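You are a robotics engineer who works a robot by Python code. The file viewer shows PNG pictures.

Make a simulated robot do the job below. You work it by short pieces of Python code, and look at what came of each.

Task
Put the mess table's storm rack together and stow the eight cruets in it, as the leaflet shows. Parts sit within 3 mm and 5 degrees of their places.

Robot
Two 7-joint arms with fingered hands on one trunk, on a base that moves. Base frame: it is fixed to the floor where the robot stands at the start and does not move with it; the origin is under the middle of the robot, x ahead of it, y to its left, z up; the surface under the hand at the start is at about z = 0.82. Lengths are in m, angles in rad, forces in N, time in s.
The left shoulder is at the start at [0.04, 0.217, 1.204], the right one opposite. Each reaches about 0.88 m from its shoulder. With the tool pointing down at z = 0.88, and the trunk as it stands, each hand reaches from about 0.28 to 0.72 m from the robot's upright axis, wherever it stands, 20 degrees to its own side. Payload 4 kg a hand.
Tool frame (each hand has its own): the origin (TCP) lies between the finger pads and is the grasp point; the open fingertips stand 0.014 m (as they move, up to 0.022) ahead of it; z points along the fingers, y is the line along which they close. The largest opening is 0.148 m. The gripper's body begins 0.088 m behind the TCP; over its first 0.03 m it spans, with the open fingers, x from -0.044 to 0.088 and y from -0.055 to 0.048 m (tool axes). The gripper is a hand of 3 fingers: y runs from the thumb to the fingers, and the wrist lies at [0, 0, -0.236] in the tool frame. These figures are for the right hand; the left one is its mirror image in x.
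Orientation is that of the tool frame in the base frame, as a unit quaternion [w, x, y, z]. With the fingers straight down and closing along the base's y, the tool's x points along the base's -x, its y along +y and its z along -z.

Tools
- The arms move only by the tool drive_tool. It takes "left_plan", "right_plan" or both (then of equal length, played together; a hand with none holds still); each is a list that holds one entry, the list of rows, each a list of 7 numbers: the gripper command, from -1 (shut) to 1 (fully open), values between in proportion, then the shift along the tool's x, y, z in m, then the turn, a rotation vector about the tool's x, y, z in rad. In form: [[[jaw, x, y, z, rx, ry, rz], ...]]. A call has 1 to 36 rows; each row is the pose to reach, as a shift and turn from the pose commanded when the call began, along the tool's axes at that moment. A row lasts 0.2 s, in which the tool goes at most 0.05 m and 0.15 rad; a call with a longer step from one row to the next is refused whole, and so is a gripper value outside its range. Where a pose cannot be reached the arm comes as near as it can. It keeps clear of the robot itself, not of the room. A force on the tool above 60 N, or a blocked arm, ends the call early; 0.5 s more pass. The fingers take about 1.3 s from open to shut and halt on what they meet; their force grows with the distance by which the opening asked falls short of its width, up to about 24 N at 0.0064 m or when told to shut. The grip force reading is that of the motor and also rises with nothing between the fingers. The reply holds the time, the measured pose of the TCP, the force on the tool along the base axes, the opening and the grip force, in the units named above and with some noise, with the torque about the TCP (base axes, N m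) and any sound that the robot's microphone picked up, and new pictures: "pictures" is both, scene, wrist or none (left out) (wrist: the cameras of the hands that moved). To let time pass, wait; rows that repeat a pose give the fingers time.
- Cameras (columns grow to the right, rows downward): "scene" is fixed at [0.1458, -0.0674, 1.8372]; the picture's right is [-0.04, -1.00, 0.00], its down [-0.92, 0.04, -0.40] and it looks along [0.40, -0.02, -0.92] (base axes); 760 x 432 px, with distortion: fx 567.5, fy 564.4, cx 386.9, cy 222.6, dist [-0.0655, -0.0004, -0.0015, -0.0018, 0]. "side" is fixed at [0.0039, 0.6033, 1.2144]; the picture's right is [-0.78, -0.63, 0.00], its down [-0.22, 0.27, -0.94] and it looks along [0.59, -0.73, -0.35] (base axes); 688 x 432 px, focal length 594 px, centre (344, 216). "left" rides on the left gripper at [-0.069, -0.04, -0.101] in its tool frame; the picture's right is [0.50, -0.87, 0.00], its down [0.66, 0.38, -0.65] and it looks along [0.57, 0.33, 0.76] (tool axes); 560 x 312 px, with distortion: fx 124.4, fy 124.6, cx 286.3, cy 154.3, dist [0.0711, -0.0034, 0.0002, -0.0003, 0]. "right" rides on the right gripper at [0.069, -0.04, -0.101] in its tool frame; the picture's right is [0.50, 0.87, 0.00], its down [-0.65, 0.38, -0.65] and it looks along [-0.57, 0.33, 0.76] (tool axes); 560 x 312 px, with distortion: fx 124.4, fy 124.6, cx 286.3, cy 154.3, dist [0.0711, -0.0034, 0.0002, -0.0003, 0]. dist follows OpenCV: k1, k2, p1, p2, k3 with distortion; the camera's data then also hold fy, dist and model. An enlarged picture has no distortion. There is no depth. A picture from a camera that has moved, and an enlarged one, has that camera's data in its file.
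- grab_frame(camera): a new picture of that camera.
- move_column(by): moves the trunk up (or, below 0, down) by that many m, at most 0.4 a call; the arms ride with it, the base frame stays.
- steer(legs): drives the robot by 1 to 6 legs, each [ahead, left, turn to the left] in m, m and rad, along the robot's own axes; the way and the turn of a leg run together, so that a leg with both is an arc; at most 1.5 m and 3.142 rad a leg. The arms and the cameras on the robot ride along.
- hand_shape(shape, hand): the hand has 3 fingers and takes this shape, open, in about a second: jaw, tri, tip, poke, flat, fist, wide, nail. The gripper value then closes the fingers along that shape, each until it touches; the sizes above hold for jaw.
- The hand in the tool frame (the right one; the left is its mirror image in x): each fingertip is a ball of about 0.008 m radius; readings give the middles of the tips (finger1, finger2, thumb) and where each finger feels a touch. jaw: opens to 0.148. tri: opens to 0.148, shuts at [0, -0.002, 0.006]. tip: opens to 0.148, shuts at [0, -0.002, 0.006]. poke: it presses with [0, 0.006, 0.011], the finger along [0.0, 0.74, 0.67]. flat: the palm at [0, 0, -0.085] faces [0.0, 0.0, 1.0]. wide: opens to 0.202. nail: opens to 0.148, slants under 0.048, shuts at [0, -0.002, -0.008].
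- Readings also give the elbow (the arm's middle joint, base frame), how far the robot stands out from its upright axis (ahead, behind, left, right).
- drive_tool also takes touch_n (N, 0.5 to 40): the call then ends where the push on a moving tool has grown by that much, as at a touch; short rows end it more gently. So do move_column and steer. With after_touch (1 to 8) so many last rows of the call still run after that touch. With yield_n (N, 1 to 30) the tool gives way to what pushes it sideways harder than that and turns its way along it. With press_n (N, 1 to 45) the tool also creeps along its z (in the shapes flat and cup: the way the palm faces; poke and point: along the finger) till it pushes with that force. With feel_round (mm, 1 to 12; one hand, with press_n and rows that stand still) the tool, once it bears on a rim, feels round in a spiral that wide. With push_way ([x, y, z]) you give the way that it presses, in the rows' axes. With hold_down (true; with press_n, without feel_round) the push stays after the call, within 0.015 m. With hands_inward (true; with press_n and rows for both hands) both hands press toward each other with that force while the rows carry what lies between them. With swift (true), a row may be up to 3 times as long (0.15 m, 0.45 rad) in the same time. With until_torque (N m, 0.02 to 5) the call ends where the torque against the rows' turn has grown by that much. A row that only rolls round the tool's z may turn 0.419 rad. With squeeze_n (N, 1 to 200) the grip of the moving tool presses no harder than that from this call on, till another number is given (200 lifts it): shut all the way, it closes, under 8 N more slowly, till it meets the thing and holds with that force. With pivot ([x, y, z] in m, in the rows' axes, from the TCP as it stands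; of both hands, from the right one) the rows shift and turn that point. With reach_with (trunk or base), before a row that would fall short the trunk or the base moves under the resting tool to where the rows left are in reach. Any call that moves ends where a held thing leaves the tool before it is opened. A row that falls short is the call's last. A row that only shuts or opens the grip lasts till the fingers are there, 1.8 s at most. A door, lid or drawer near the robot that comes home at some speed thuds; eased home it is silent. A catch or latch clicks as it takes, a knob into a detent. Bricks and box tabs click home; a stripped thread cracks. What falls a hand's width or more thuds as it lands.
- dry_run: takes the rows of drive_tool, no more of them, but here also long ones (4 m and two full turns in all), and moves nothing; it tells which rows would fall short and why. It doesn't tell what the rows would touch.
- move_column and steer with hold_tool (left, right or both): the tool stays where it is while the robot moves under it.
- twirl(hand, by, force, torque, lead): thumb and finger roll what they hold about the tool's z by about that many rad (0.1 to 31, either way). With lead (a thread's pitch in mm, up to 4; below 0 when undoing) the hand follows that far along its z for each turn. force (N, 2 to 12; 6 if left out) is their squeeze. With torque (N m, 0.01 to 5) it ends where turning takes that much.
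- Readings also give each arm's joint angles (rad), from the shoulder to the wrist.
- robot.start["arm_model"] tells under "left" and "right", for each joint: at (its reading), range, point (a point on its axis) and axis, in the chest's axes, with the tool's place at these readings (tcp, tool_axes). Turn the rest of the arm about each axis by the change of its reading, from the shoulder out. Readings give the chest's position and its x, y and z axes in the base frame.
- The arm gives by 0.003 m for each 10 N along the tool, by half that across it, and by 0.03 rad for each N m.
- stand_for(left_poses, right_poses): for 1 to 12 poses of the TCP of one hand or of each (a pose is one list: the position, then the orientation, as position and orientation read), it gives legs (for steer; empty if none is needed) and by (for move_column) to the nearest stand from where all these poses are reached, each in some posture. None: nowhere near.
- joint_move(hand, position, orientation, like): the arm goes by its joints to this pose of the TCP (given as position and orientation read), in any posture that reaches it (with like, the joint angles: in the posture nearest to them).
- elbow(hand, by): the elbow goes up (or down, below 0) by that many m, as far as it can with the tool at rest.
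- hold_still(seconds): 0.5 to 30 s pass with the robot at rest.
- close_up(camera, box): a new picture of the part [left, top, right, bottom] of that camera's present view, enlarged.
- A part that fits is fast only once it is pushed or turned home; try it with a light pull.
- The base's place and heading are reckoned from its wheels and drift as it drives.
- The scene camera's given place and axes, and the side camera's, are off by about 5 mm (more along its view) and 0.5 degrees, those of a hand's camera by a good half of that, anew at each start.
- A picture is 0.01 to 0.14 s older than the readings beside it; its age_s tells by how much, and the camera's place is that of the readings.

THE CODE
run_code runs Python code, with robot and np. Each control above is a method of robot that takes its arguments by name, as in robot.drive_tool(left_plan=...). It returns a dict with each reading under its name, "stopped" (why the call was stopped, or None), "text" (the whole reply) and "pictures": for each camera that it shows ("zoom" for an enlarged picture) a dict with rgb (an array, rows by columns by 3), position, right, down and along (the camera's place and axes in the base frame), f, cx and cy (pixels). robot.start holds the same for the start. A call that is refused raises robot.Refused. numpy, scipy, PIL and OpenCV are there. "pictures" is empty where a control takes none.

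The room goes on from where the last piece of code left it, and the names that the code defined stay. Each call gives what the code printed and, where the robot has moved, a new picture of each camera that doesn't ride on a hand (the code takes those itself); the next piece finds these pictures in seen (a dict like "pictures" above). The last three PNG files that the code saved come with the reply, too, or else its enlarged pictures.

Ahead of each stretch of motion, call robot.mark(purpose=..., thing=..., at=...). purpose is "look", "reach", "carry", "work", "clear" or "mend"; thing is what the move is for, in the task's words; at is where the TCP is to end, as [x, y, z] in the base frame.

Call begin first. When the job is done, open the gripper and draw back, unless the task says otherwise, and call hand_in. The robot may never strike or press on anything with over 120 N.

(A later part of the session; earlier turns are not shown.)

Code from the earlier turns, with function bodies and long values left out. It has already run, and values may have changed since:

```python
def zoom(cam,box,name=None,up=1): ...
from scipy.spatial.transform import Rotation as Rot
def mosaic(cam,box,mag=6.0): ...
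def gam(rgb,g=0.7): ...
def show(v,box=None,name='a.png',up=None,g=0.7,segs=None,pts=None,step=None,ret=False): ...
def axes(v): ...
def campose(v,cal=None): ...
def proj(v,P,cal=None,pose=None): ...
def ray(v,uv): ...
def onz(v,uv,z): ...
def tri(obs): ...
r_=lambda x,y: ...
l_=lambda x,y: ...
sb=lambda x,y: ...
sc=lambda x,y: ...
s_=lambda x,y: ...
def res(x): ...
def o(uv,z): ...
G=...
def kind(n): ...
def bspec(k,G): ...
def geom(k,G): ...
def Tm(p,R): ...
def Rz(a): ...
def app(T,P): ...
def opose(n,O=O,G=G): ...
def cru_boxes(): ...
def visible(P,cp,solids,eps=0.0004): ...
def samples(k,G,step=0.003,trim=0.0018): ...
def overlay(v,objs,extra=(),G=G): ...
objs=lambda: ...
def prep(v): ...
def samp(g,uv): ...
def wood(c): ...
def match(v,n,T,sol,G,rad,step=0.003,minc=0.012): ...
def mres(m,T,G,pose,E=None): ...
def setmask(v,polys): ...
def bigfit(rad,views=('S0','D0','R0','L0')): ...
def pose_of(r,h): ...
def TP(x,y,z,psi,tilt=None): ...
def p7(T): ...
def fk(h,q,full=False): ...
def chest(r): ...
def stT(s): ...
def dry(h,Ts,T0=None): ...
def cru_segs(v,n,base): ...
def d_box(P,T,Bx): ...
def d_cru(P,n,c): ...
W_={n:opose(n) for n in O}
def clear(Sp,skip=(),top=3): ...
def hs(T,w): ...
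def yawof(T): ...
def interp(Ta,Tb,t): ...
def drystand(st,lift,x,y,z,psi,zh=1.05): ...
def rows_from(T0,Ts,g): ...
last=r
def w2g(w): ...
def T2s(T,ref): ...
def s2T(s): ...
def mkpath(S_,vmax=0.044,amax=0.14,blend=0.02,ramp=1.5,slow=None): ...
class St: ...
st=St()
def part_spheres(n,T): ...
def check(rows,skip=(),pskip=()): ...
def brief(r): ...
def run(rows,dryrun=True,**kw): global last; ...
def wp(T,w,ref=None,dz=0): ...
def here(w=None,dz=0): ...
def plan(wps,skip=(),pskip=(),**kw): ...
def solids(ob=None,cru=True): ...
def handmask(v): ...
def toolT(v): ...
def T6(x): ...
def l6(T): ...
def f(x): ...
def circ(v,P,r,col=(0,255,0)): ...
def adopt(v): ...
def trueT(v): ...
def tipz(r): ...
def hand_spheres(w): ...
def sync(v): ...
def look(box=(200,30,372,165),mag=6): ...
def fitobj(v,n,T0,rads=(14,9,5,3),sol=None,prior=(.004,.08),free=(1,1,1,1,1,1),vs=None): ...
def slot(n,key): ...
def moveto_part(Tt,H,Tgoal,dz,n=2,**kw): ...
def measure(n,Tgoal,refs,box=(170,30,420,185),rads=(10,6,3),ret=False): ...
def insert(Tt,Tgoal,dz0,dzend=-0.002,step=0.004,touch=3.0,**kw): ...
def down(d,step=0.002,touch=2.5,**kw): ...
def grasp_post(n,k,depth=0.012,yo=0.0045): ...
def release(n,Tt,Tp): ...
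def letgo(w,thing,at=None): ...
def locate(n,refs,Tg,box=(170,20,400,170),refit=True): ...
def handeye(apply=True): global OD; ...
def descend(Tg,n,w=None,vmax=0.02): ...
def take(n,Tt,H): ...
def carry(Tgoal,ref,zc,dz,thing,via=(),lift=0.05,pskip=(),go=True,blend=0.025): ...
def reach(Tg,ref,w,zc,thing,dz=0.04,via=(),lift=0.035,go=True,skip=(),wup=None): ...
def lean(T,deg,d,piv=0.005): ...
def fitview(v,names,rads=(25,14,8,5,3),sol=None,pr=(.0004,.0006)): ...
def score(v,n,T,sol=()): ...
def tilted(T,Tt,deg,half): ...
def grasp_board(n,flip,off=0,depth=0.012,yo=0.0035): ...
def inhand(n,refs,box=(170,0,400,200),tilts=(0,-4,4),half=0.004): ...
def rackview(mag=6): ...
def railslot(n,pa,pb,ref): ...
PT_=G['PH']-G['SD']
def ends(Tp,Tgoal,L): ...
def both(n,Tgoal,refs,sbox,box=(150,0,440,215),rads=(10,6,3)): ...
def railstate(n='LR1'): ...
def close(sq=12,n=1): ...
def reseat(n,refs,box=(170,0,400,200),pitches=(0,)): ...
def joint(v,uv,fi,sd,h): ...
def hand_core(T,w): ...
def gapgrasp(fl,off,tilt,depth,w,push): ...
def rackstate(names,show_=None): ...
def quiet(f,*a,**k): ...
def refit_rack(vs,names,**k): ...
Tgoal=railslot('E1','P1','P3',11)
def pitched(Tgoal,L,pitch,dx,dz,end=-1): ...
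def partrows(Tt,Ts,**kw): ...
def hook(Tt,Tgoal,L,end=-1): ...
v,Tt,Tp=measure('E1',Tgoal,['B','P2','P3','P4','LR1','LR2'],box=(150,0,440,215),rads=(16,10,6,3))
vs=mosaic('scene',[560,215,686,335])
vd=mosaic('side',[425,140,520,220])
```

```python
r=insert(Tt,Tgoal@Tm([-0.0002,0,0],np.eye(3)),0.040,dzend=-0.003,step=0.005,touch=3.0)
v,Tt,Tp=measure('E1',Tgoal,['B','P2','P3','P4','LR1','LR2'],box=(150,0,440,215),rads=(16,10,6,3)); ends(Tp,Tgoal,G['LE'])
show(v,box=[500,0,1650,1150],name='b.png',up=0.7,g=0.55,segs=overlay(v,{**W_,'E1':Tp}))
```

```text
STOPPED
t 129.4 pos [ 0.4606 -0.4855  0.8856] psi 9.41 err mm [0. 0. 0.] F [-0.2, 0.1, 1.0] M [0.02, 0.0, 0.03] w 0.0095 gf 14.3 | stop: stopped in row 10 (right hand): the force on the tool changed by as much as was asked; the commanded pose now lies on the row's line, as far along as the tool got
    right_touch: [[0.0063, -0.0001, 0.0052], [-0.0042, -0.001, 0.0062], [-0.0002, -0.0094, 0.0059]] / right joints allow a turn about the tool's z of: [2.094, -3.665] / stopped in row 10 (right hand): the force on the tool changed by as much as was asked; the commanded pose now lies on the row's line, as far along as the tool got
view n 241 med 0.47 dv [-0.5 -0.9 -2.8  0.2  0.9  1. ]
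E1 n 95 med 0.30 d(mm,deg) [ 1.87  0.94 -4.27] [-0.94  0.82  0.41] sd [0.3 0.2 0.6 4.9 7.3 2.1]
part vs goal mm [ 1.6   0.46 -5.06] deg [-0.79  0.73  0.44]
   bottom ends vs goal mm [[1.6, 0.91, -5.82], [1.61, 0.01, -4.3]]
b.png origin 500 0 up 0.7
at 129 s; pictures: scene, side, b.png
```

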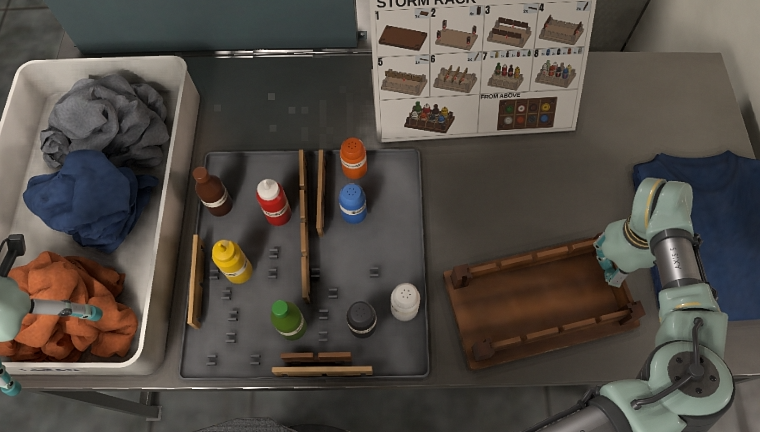

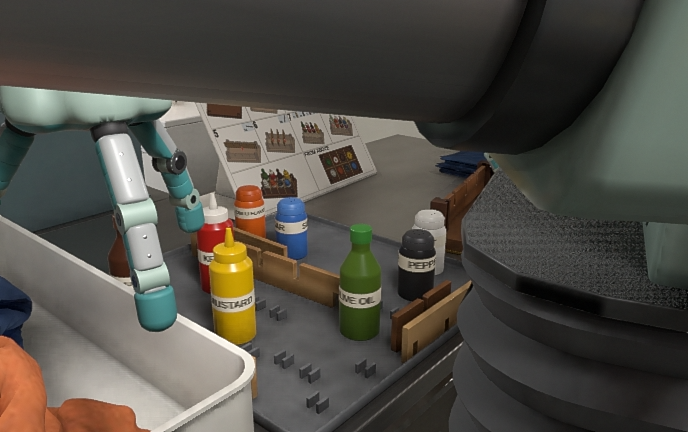

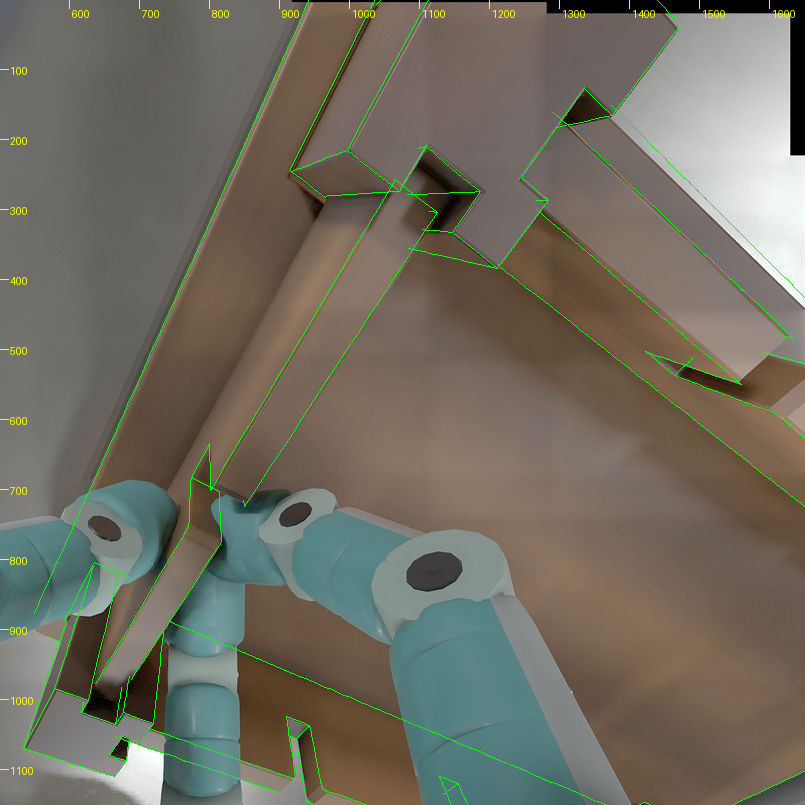

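```python
Tt=toolT(v); release('E1',Tt,Tgoal)
letgo(0.022,'end rail')
Tg=gapgrasp(0,-0.019,14,0.007,0.0208,0.0015); print(clear(hs(Tg,0.022),['E2','D1'],3)); Sp=hand_core(Tg,0.021); print((d_box(Sp[:,:3],W_['D1'],geom('div',G)[1])-Sp[:,3]).min())
r=reach(Tg,88,0.022,0.985,'end rail',dz=0.034,via=[[0.38,-0.15,0.985,0,0,0,0]])
print(r['right_joint angles'],r['right_fingertips'])
v,Tt=locate('E2',['D1','SP'],Tg)
show(v,segs=overlay(v,W_,cru_boxes()),name='a.png',up=0.7)
```

```text
t 130.7 pos [ 0.4598 -0.4835  0.8855] psi 9.53 err mm [-0.6 -3.6 -1.2] F [-0.6, -0.3, -0.6] M [-0.01, -0.02, 0.0] w 0.0216 gf 0.0 | stop: None
    right_mean force: [0.2, 0.15, 0.18] / right joints allow a turn about the tool's z of: [2.094, -3.665]
[('green', 11.5), ('black', 24.1), ('white', 45.4)]
-0.0013627863824871196
17 rows; clearance hand/part [('E1', 1.4), ('P1', 1.6), ('LR1', 6.3)] []
t 135.4 pos [0.3257 0.0252 0.897 ] psi 88.45 err mm [-1.5 -4.4 -4.4] F [0.0, -0.8, -0.2] M [-0.01, -0.01, 0.03] w 0.0216 gf 0.0 | stop: None
    right joints allow a turn about the tool's z of: [2.443, -4.363]
[1.211, 0.92, -1.435, 2.349, -2.217, 1.934, 1.087] [[0.0171, 0.0103, 0.0065], [-0.0162, 0.0088, 0.0061], [-0.0002, -0.0191, 0.0062]]
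view n 200 med 0.35 dv [ 0.4 -1.5  0.1 -0.5 -0.4  0.7]
tool vs grasp mm [  1.4  10.2 -28. ] deg [-0.14  0.4   0.18]
a.png origin 0 0 up 0.7
at 135 s; pictures: scene, side, a.png
```

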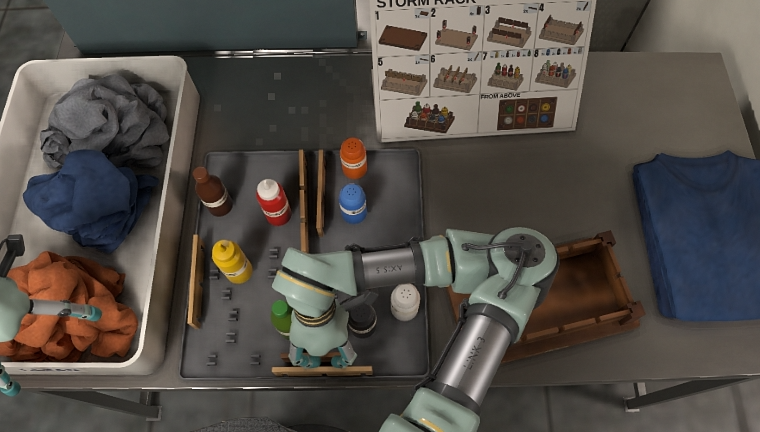

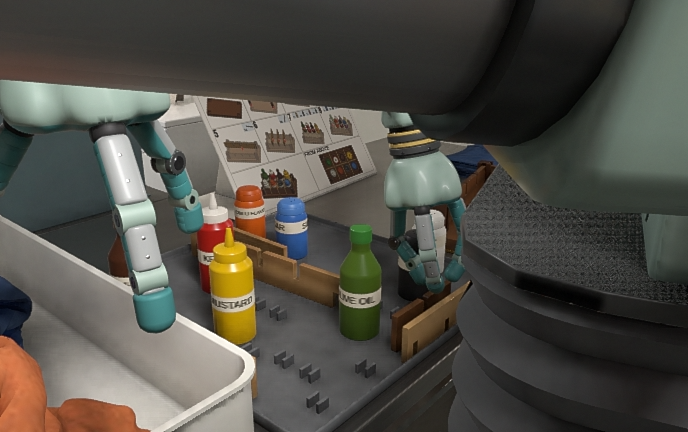

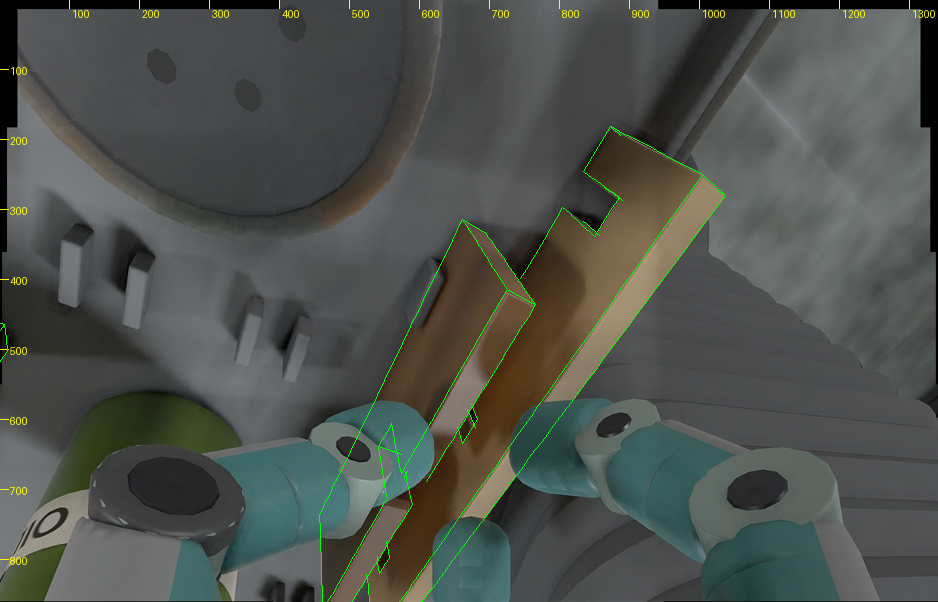

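```python
nu=W_['E2'][:3,1].copy()
def gp(u,h):
    T=Tg.copy(); T[:3,3]+=nu*(u-0.0065)+np.array([0,0,h+0.007]); return T
def tipsuh(Tt):
    P=app(np.linalg.inv(opose('E2'))@Tt,last['right_fingertips']); print('tips along,u,h mm',np.round((P-[0,0.004,G['H']])*1000,1).tolist())
a=here(); e=wp(gp(0.0086,0.010),st.w); r=run([(a+e)/2,e])
v,Tt=locate('E2',['D1','SP'],Tg); tipsuh(Tt)
vd=mosaic('side',[380,230,494,330]); show(vd,name='a.png',up=1.2,segs=sum([circ(vd,p,0.008) for p in app(Tt,last['right_fingertips'])],[]))
```

```text
t 136.1 pos [0.3275 0.0258 0.8828] psi 88.45 err mm [ 2.4 -3.8 -1.6] F [-0.4, 0.1, 0.9] M [-0.03, 0.01, 0.01] w 0.0216 gf 0.0 | stop: None
    right joints allow a turn about the tool's z of: [2.443, -4.363]
view n 182 med 0.34 dv [ 0.3 -0.7 -0.4  0.2 -0.3  1.1]
tool vs grasp mm [  0.2   5.  -15.6] deg [-0.19  0.05  0.14]
tips along,u,h mm [[-36.3, 8.8, 9.2], [-3.0, 7.2, 9.2], [-19.1, -19.8, 2.3]]
a.png origin 0 0 up 1.2
at 136 s; pictures: scene, side, a.png
```

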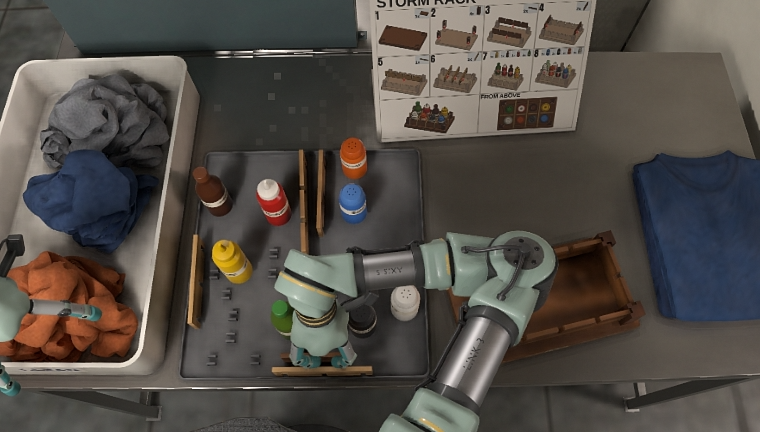

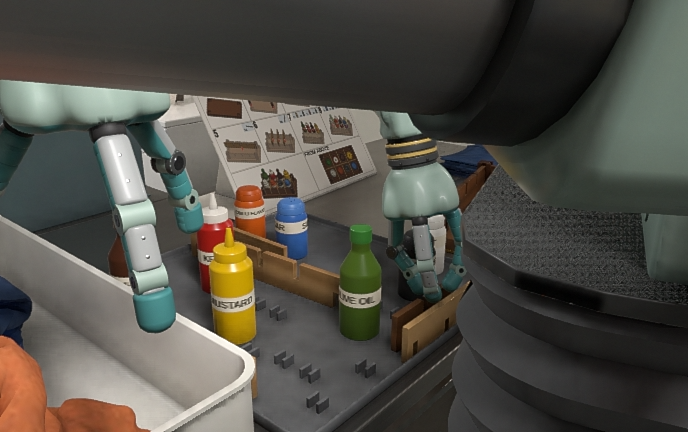

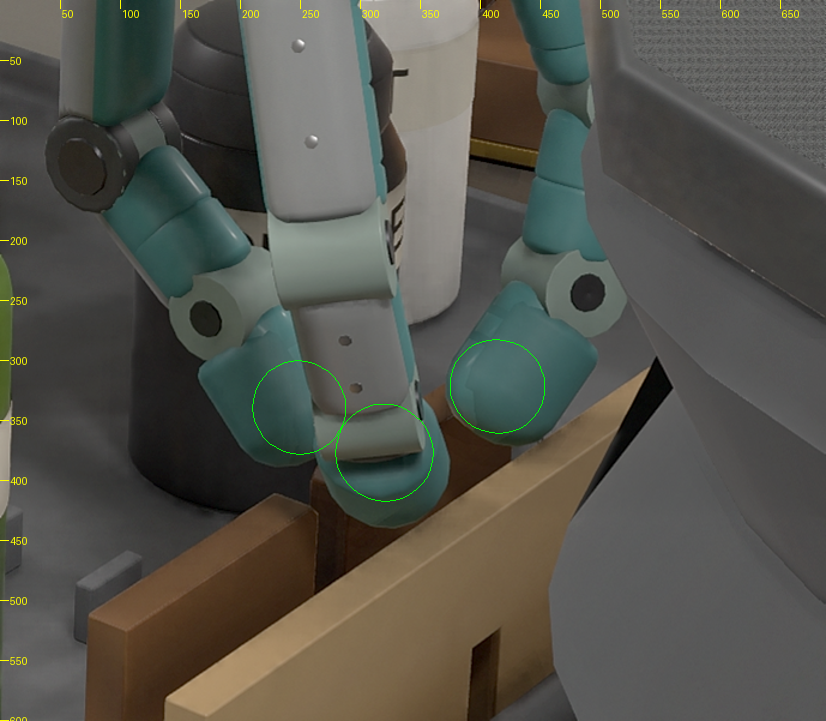

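```python
r=run([wp(gp(u,h),st.w) for u,h in[(.0080,.006),(.0075,.0035),(.0070,.001),(.0067,-.003),(.0065,-.007)]],touch_n=4.0)
v=look((170,20,400,170)); vd=mosaic('side',[380,250,494,370]); Tt=toolT(v); tipsuh(Tt); handmask(vd)
for n in('D1','E2'):
    T=fitobj(v,n,W_[n],rads=(14,8,4),vs=[vd],sol=solids({k:T for k,T in W_.items() if k!=n}),prior=(.001,.05),free=(0,1,0,1,0,1))
show(vd,name='a.png',up=1.2,segs=overlay(vd,{'D1':W_['D1'],'E2':W_['E2']}))
```

```text
t 137.5 pos [0.3288 0.0265 0.8667] psi 88.37 err mm [ 1.6 -3.1 -0.7] F [0.0, 0.2, 0.3] M [-0.01, -0.04, -0.01] w 0.0216 gf 0.0 | stop: None
    right joints allow a turn about the tool's z of: [2.443, -4.363]
tips along,u,h mm [[-35.1, 8.5, -8.0], [-1.8, 6.9, -8.0], [-17.9, -20.1, -14.8]]
D1 n 105 med 0.33 d(mm,deg) [0.  0.2 0. ] [-0.36  0.    0.01] sd [0.  2.2 0.8]
E2 n 90 med 0.50 d(mm,deg) [ 0.  -1.6  0. ] [2.71 0.   0.03] sd [0.1 4.2 1.3]
a.png origin 0 0 up 1.2
at 137 s; pictures: scene, side, a.png
```

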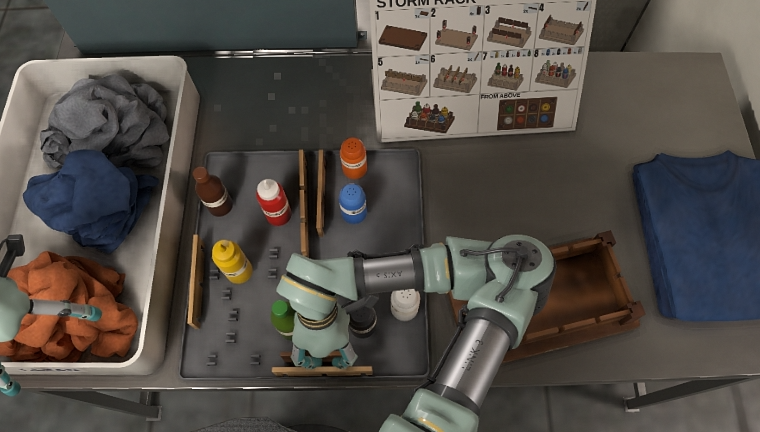

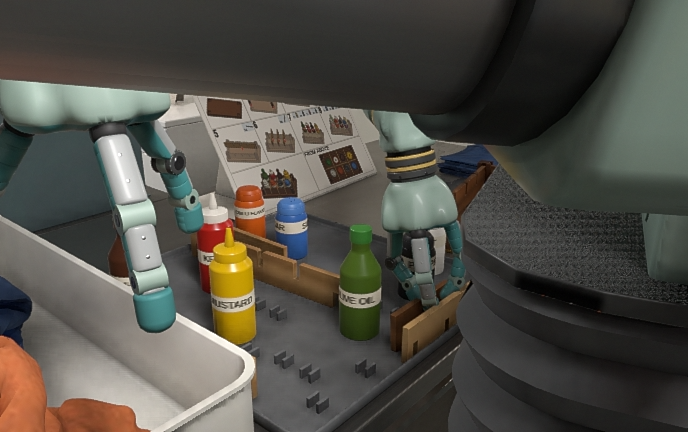

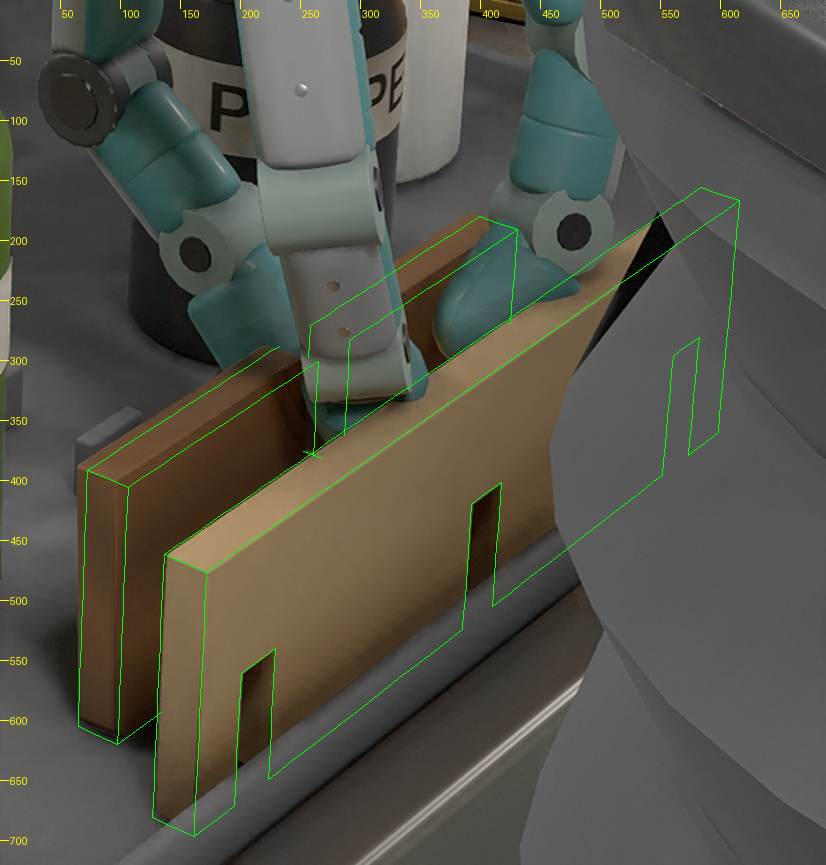

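```python
st.cmd=T2s(Tt,st.cmd[3]); r=close(14,2)
v=look((170,0,400,200)); fitview(v,['D1'],rads=(6,3)); Tt=trueT(v); vd=mosaic('side',[380,250,494,370]); handmask(vd); sol=solids({k:T for k,T in W_.items() if k!='E2'})
c=[fitobj(v,'E2',tilted(W_['E2'],Tt,a,0.004),rads=(14,8,5,3),sol=sol,prior=(.003,.05),vs=[v,vd]) for a in(-3,-7,-10)]; sc2=[score(v,'E2',T,sol)+score(vd,'E2',T,sol) for T in c]; print(sc2)
Tp=c[int(np.argmax(sc2))]; H_=np.linalg.inv(Tt)@Tp; d=l6(np.linalg.inv(W_['E2'])@Tp); print(d[:3]*1000,np.degrees(d[3:]),app(np.linalg.inv(H_),last['right_fingertips']))
show(vd,name='a.png',up=1.0,segs=overlay(vd,{'D1':W_['D1'],'E2':Tp})); show(v,segs=overlay(v,{'D1':W_['D1'],'E2':Tp}),name='b.png',up=0.7)
```

```text
t 138.7 pos [0.3284 0.0266 0.8668] psi 88.37 err mm [ 2.  -4.   0.2] F [-0.3, -0.4, 1.9] M [-0.02, 0.01, 0.0] w 0.0048 gf 7.4 | stop: None
    right_mean force: [-0.39, -0.02, 0.26] / right_touch: [[0.004, -0.0001, 0.0065], [-0.0045, 0.0013, 0.0066], [0.0, -0.0097, 0.0065]] / right joints allow a turn about the tool's z of: [2.443, -4.363]
[[0.0076, 0.0051, 0.0074], [-0.0078, 0.0046, 0.0073], [0.0002, -0.0173, 0.0063]]
view n 85 med 0.39 dv [-0.2 -0.2 -1.   0.   0.1  0.2]
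E2 n 228 med 0.62 d(mm,deg) [ 0.04 -1.5   0.28] [ 4.12  0.13 -0.22] sd [0.1 0.1 0.1 3.1 1.2 0.9]
E2 n 226 med 0.29 d(mm,deg) [-0.12  0.46 -0.2 ] [ 0.46 -0.05 -0.06] sd [0.1 0.  0.1 2.3 1.2 0.7]
E2 n 229 med 0.31 d(mm,deg) [-0.11  2.02 -0.48] [-2.51 -0.04 -0.07] sd [0.1 0.  0.1 2.2 1.2 0.7]
[141, 171, 173]
[-0.0861  0.7096  0.3721] [ 7.4889 -0.0632 -0.0761] [[-0.0267  0.011   0.0365]
 [-0.0113  0.0105  0.0365]
 [-0.0194 -0.0114  0.0352]]
a.png origin 0 0 up 1.0
b.png origin 0 0 up 0.7
at 139 s; pictures: scene, side, a.png, b.png
```

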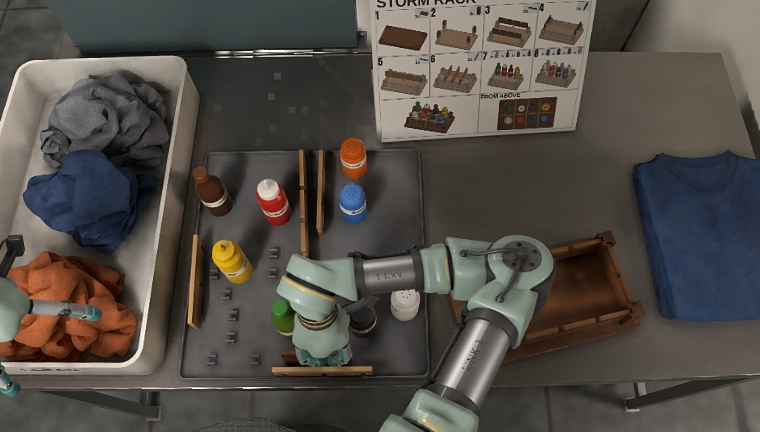

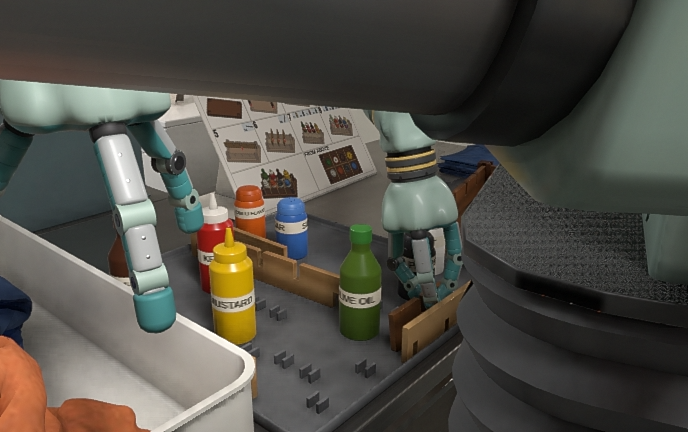

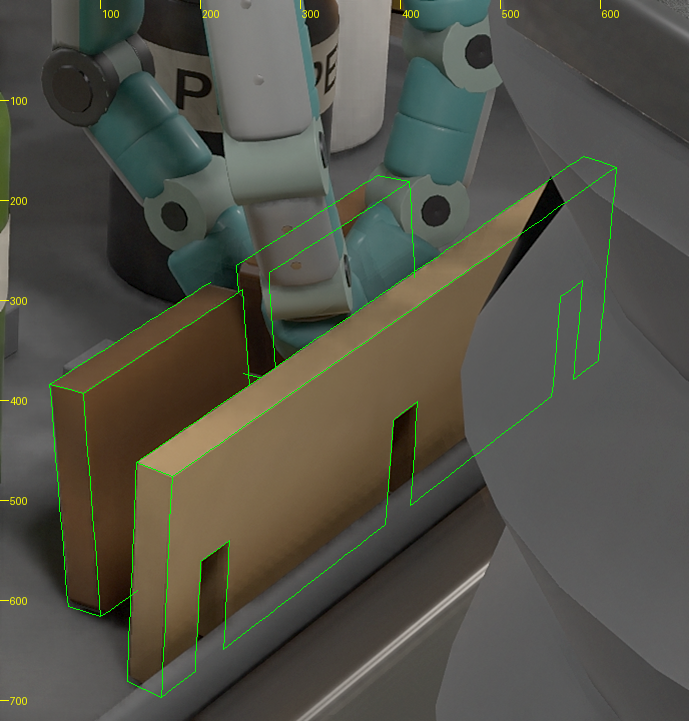

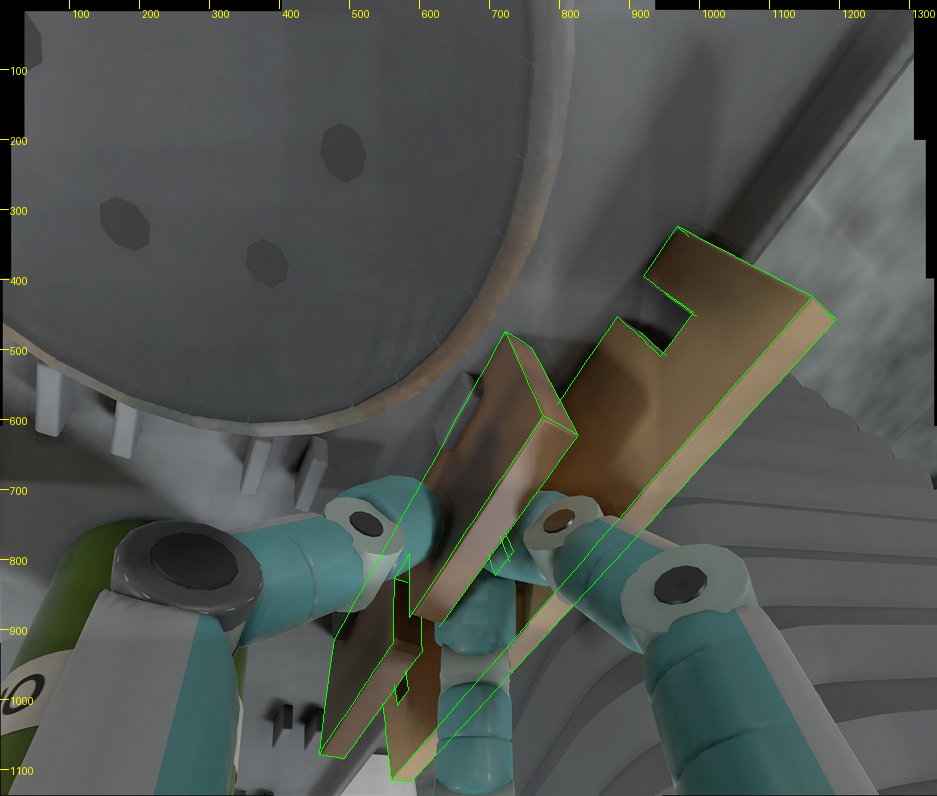

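```python
take('E2',Tt,H_); vs=rackview(); handmask(vs); refit_rack(vs,['P1','P3','E1','LR1'])
print([ (n,np.round(l6(np.linalg.inv(W_['B'])@W_[n])[:2]*1000,1).tolist()) for n in('P1','P3','E1','LR1')])
Tgoal=railslot('E2','P2','P4',11); Te=Tgoal@np.linalg.inv(H_)
up=Tp[:3,2]; a=here(); b=here(); b[:3]+=up*0.03; c=b.copy(); c[2]=0.985; c[0]+=0.008
e=wp(Te,0,ref=11,dz=PT_+0.012); m=e.copy(); m[2]+=0.03; mid=(c+m)/2; mid[0]+=0.01; mid[2]=0.99
rows=plan([b,c,mid,m,e],blend=0.018,slow=(0.02,0.012),ramp=4)
rows=np.vstack([here(),rows]); rows[:,6]=0
robot.mark(purpose='carry',thing='end rail',at=Te[:3,3].tolist())
r=run(rows); print(r['right_fingertips'])
v,Tt,Tp=measure('E2',Tgoal,['B','P2','P4','LR1','LR2'],box=(150,0,440,215),rads=(25,15,8,4,3)); ends(Tp,Tgoal,G['LE'])
show(v,segs=overlay(v,{**W_,'E2':Tp}),name='a.png',up=0.8)
```

```text
[('P1', [67.8, -136.4]), ('P3', [-68.2, -136.2]), ('E1', [-0.7, -136.9]), ('LR1', [68.3, -0.2])]
17 rows; clearance hand/part [('D1', -0.3), ('green', 12.0), ('black', 25.2)] [('P4', 12.0), ('P2', 12.0), ('D1', 16.0)]
t 143.5 pos [ 0.3736 -0.2235  0.9527] psi 11.03 err mm [ 2.8 -2.2 -1.1] F [-0.2, 0.5, -1.0] M [0.03, 0.03, -0.02] w 0.0077 gf 14.5 | stop: None
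    right_touch: [-, -, [0.0006, -0.01, 0.0051]] / right joints allow a turn about the tool's z of: [1.396, -4.538]
[[0.0051, 0.0043, 0.0056], [-0.0059, 0.0038, 0.0046], [0.0003, -0.0141, 0.0049]]
view n 258 med 0.45 dv [ 0.3 -0.1  0.3 -0.1 -0.3  1.8]
E2 n 138 med 0.34 d(mm,deg) [ 0.68  0.23 -1.76] [ 4.27  7.84 -0.87] sd [0.1 0.1 0.3 1.7 2.3 1. ]
part vs goal mm [-1.05  2.73 62.01] deg [ 4.16  7.78 -0.31]
   bottom ends vs goal mm [[-1.59, 2.7, 54.0], [-0.5, 2.76, 70.02]]
a.png origin 0 0 up 0.8
at 143 s; pictures: scene, side, a.png
```

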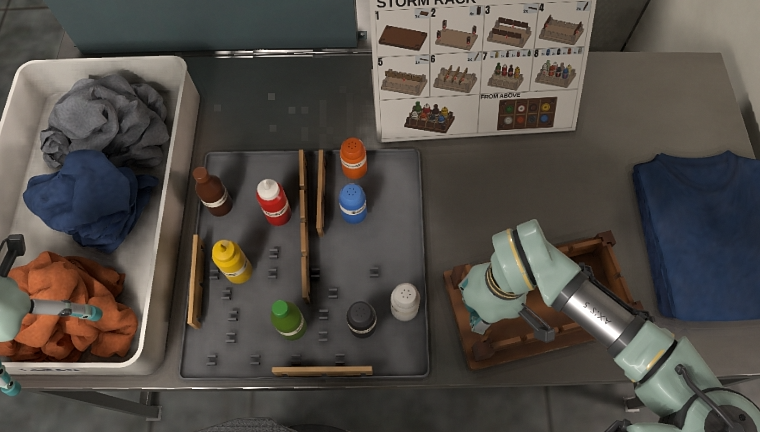

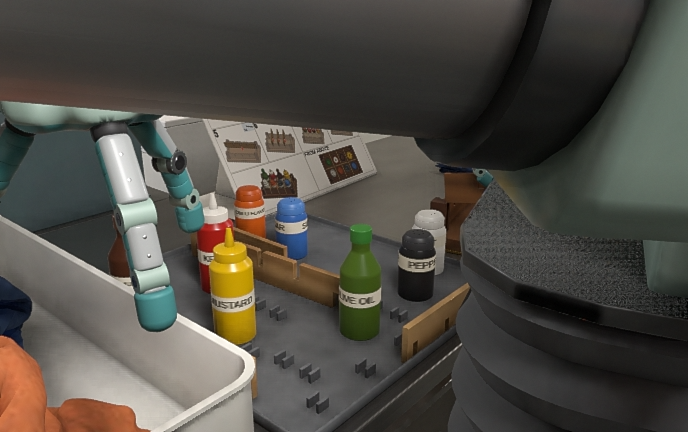

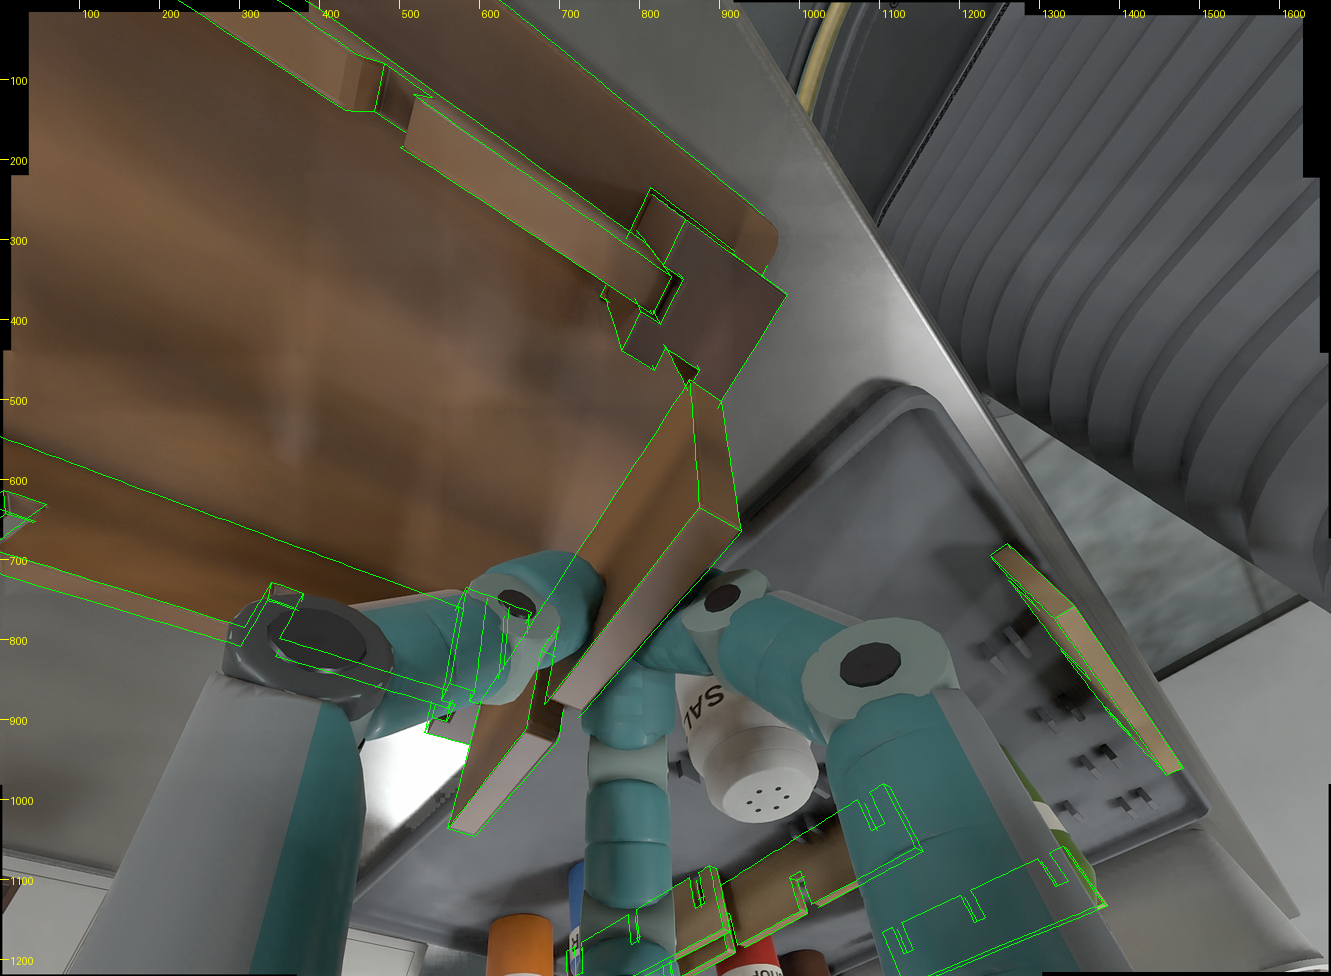

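```python
H_=st.held[1]; print(app(np.linalg.inv(H_),last['right_fingertips']))
for dz in(0,0.003,0.006):
    Tq=Tm([0,0,dz],np.eye(3))@Tgoal@np.linalg.inv(H_); print(dz,clear(hand_core(Tq,0.004),[]),clear(hand_core(Tq,0.02),[]))
A=pitched(Tgoal,G['LE'],5,-0.001,PT_+0.003,1); Bq=pitched(Tgoal,G['LE'],2.5,-0.001,PT_+0.0028,1)
r=partrows(Tt,[Tm([0,0,0.002],np.eye(3))@interp(Tp,A,0.6),A,Bq])
v,Tt,Tp=measure('E2',Tgoal,['B','P2','P4','LR1','LR2'],box=(150,0,440,215),rads=(18,10,5,3)); ends(Tp,Tgoal,G['LE'])
vd=mosaic('side',[420,165,500,250]); show(vd,name='a.png',up=1.2,g=0.55,segs=overlay(vd,{**W_,'E2':Tp}))
```

```text
[[-0.0261  0.01    0.0357]
 [-0.0153  0.0096  0.0382]
 [-0.021  -0.0083  0.0365]]
0 [('P4', -0.0), ('LR2', 23.8), ('B', 26.9)] [('P4', 1.2), ('LR2', 24.5), ('B', 26.1)]
0.003 [('P4', 0.4), ('LR2', 24.1), ('B', 29.9)] [('P4', 1.2), ('LR2', 24.5), ('B', 29.1)]
0.006 [('P4', 1.2), ('LR2', 24.5), ('B', 32.9)] [('P4', 1.2), ('LR2', 24.5), ('B', 32.1)]
t 144.5 pos [ 0.3707 -0.2241  0.9475] psi 11.26 err mm [ 1.7 -2.9  0.9] F [0.3, 0.9, -0.7] M [0.01, 0.01, -0.01] w 0.0077 gf 13.8 | stop: None
    right_touch: [-, -, [0.0004, -0.0103, 0.0047]] / right joints allow a turn about the tool's z of: [1.222, -4.712]
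view n 278 med 0.52 dv [-1.  -0.7 -0.6 -0.5  0.2  0.4]
E2 n 127 med 0.25 d(mm,deg) [-0.14  0.11  0.09] [0.36 0.39 0.41] sd [0.2 0.1 0.3 1.8 2.4 0.9]
part vs goal mm [-1.9   0.39 59.77] deg [ 0.78  3.22 -0.06]
   bottom ends vs goal mm [[-2.0, 0.35, 56.44], [-1.81, 0.43, 63.1]]
a.png origin 0 0 up 1.2
at 144 s; pictures: scene, side, a.png
```

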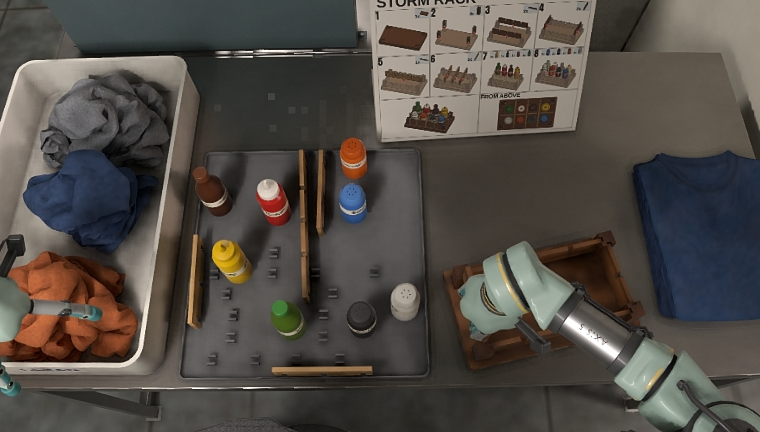

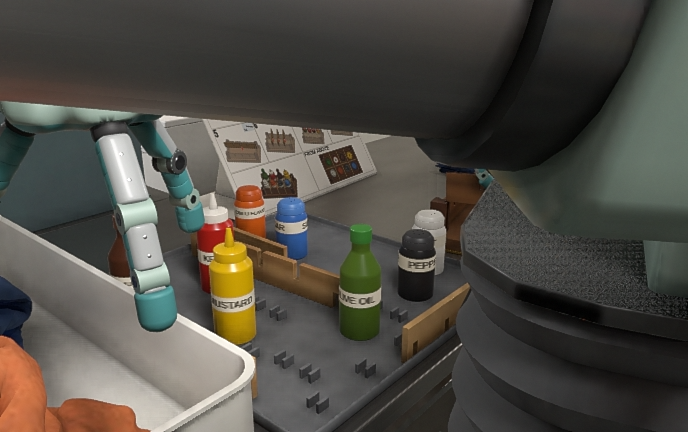

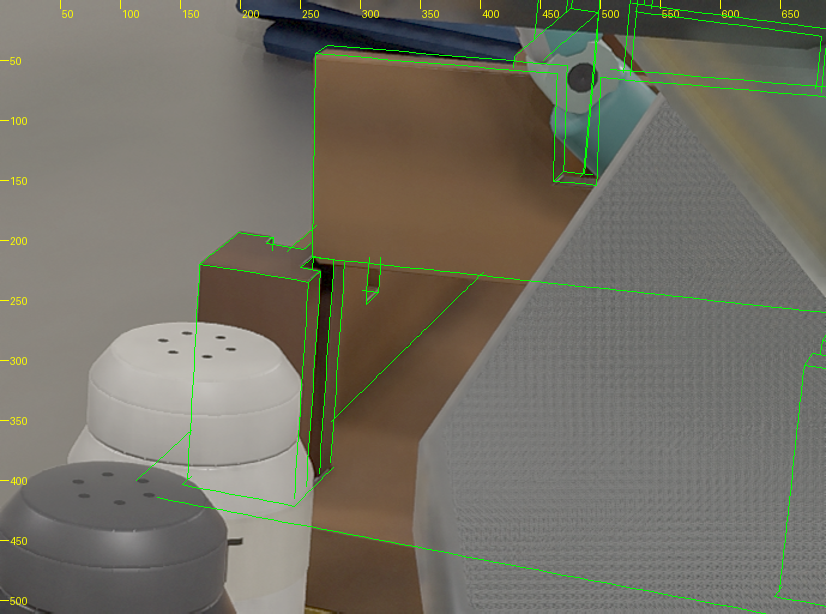

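```python
r=hook(Tt,Tgoal,G['LE'],end=1)
v,Tt,Tp=measure('E2',Tgoal,['B','P2','P4','LR1','LR2'],box=(150,0,440,215),rads=(16,10,6,3)); ends(Tp,Tgoal,G['LE'])
show(v,box=[500,150,1250,1100],name='b.png',up=0.9,g=0.55,segs=overlay(v,{**W_,'E2':Tp}))
```

```text
t 146.7 pos [ 0.3708 -0.2239  0.9321] psi 11.40 err mm [ 2.6 -2.7  0. ] F [-0.7, -0.4, 0.0] M [0.0, 0.04, 0.02] w 0.0077 gf 13.3 | stop: None
    right_touch: [-, -, [0.0, -0.0099, 0.0045]] / right joints allow a turn about the tool's z of: [1.222, -4.887]
view n 282 med 0.61 dv [-0.3 -1.1 -0.6 -0.4  0.5 -0.6]
E2 n 117 med 0.26 d(mm,deg) [-0.16 -0.04  0.17] [0.11 0.13 0.07] sd [0.2 0.1 0.3 1.9 2.9 1.1]
part vs goal mm [-0.14 -0.02 45.36] deg [0.2  0.09 0.11]
   bottom ends vs goal mm [[-0.14, 0.09, 45.27], [-0.14, -0.13, 45.46]]
b.png origin 500 150 up 0.9
at 147 s; pictures: scene, side, b.png
```

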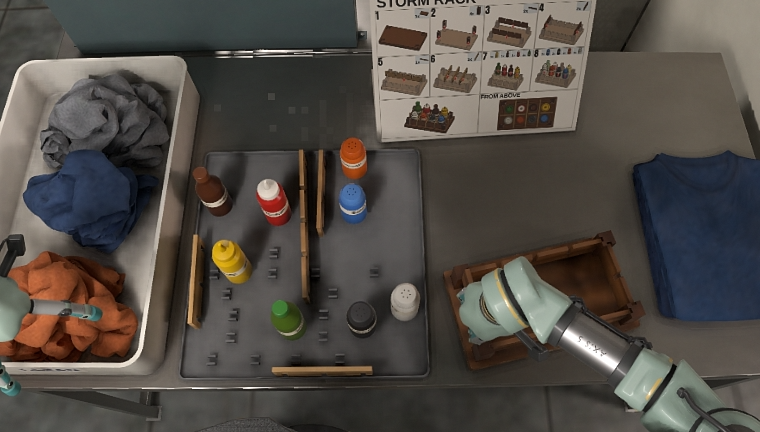

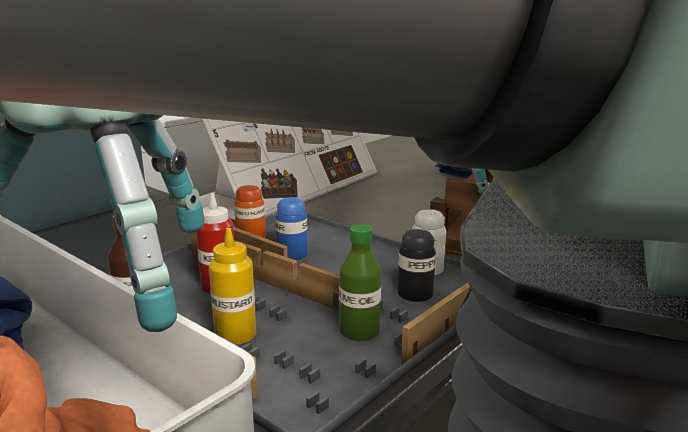

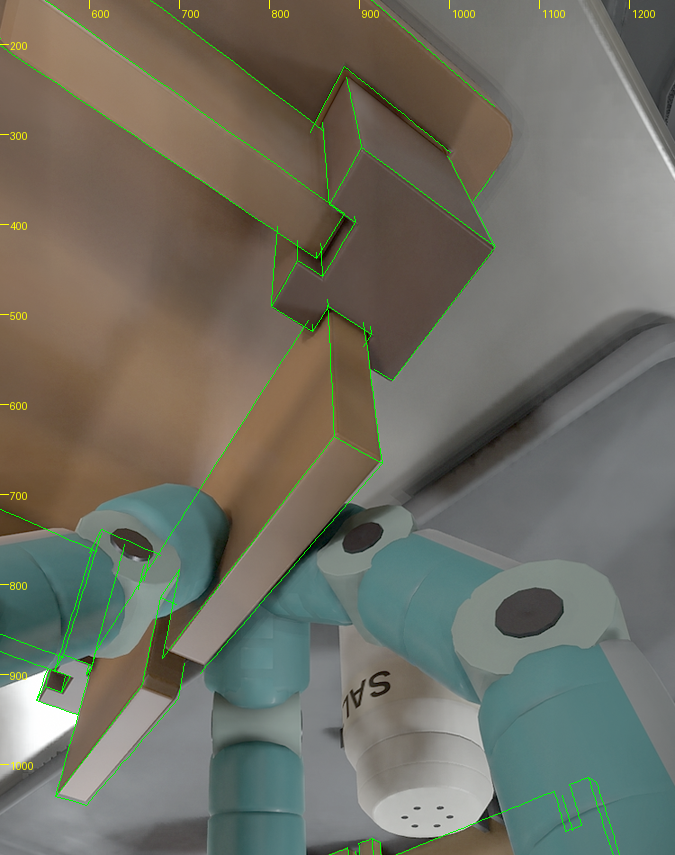

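```python
r=insert(Tt,Tgoal,0.041,dzend=-0.002,step=0.005,touch=3.0)
def seated(n,Tgoal):
    v=look((150,0,440,215)); Tt=toolT(v); Tp=Tt@st.held[1]; d=l6(np.linalg.inv(Tgoal)@Tp); print('by the arm: part vs goal mm',np.round(d[:3]*1000,1),'deg',np.round(np.degrees(d[3:]),2)); return v,Tt,Tp
v,Tt,Tp=seated('E2',Tgoal)
show(v,box=[400,50,1350,1150],name='b.png',up=0.75,g=0.55,segs=overlay(v,{**W_,'E2':Tgoal}))
```

```text
STOPPED
t 149.4 pos [ 0.3701 -0.2253  0.8882] psi 11.40 err mm [0. 0. 0.] F [-0.8, 1.1, 0.6] M [-0.01, 0.0, 0.01] w 0.0079 gf 13.9 | stop: stopped in row 10 (right hand): the force on the tool changed by as much as was asked; the commanded pose now lies on the row's line, as far along as the tool got
    right_touch: [-, -, [0.0004, -0.0104, 0.0055]] / right joints allow a turn about the tool's z of: [1.047, -5.061] / stopped in row 10 (right hand): the force on the tool changed by as much as was asked; the commanded pose now lies on the row's line, as far along as the tool got
by the arm: part vs goal mm [-0.4 -0.7  1.6] deg [-0.32 -0.23  0.07]
b.png origin 400 50 up 0.75
at 149 s; pictures: scene, side, b.png
```

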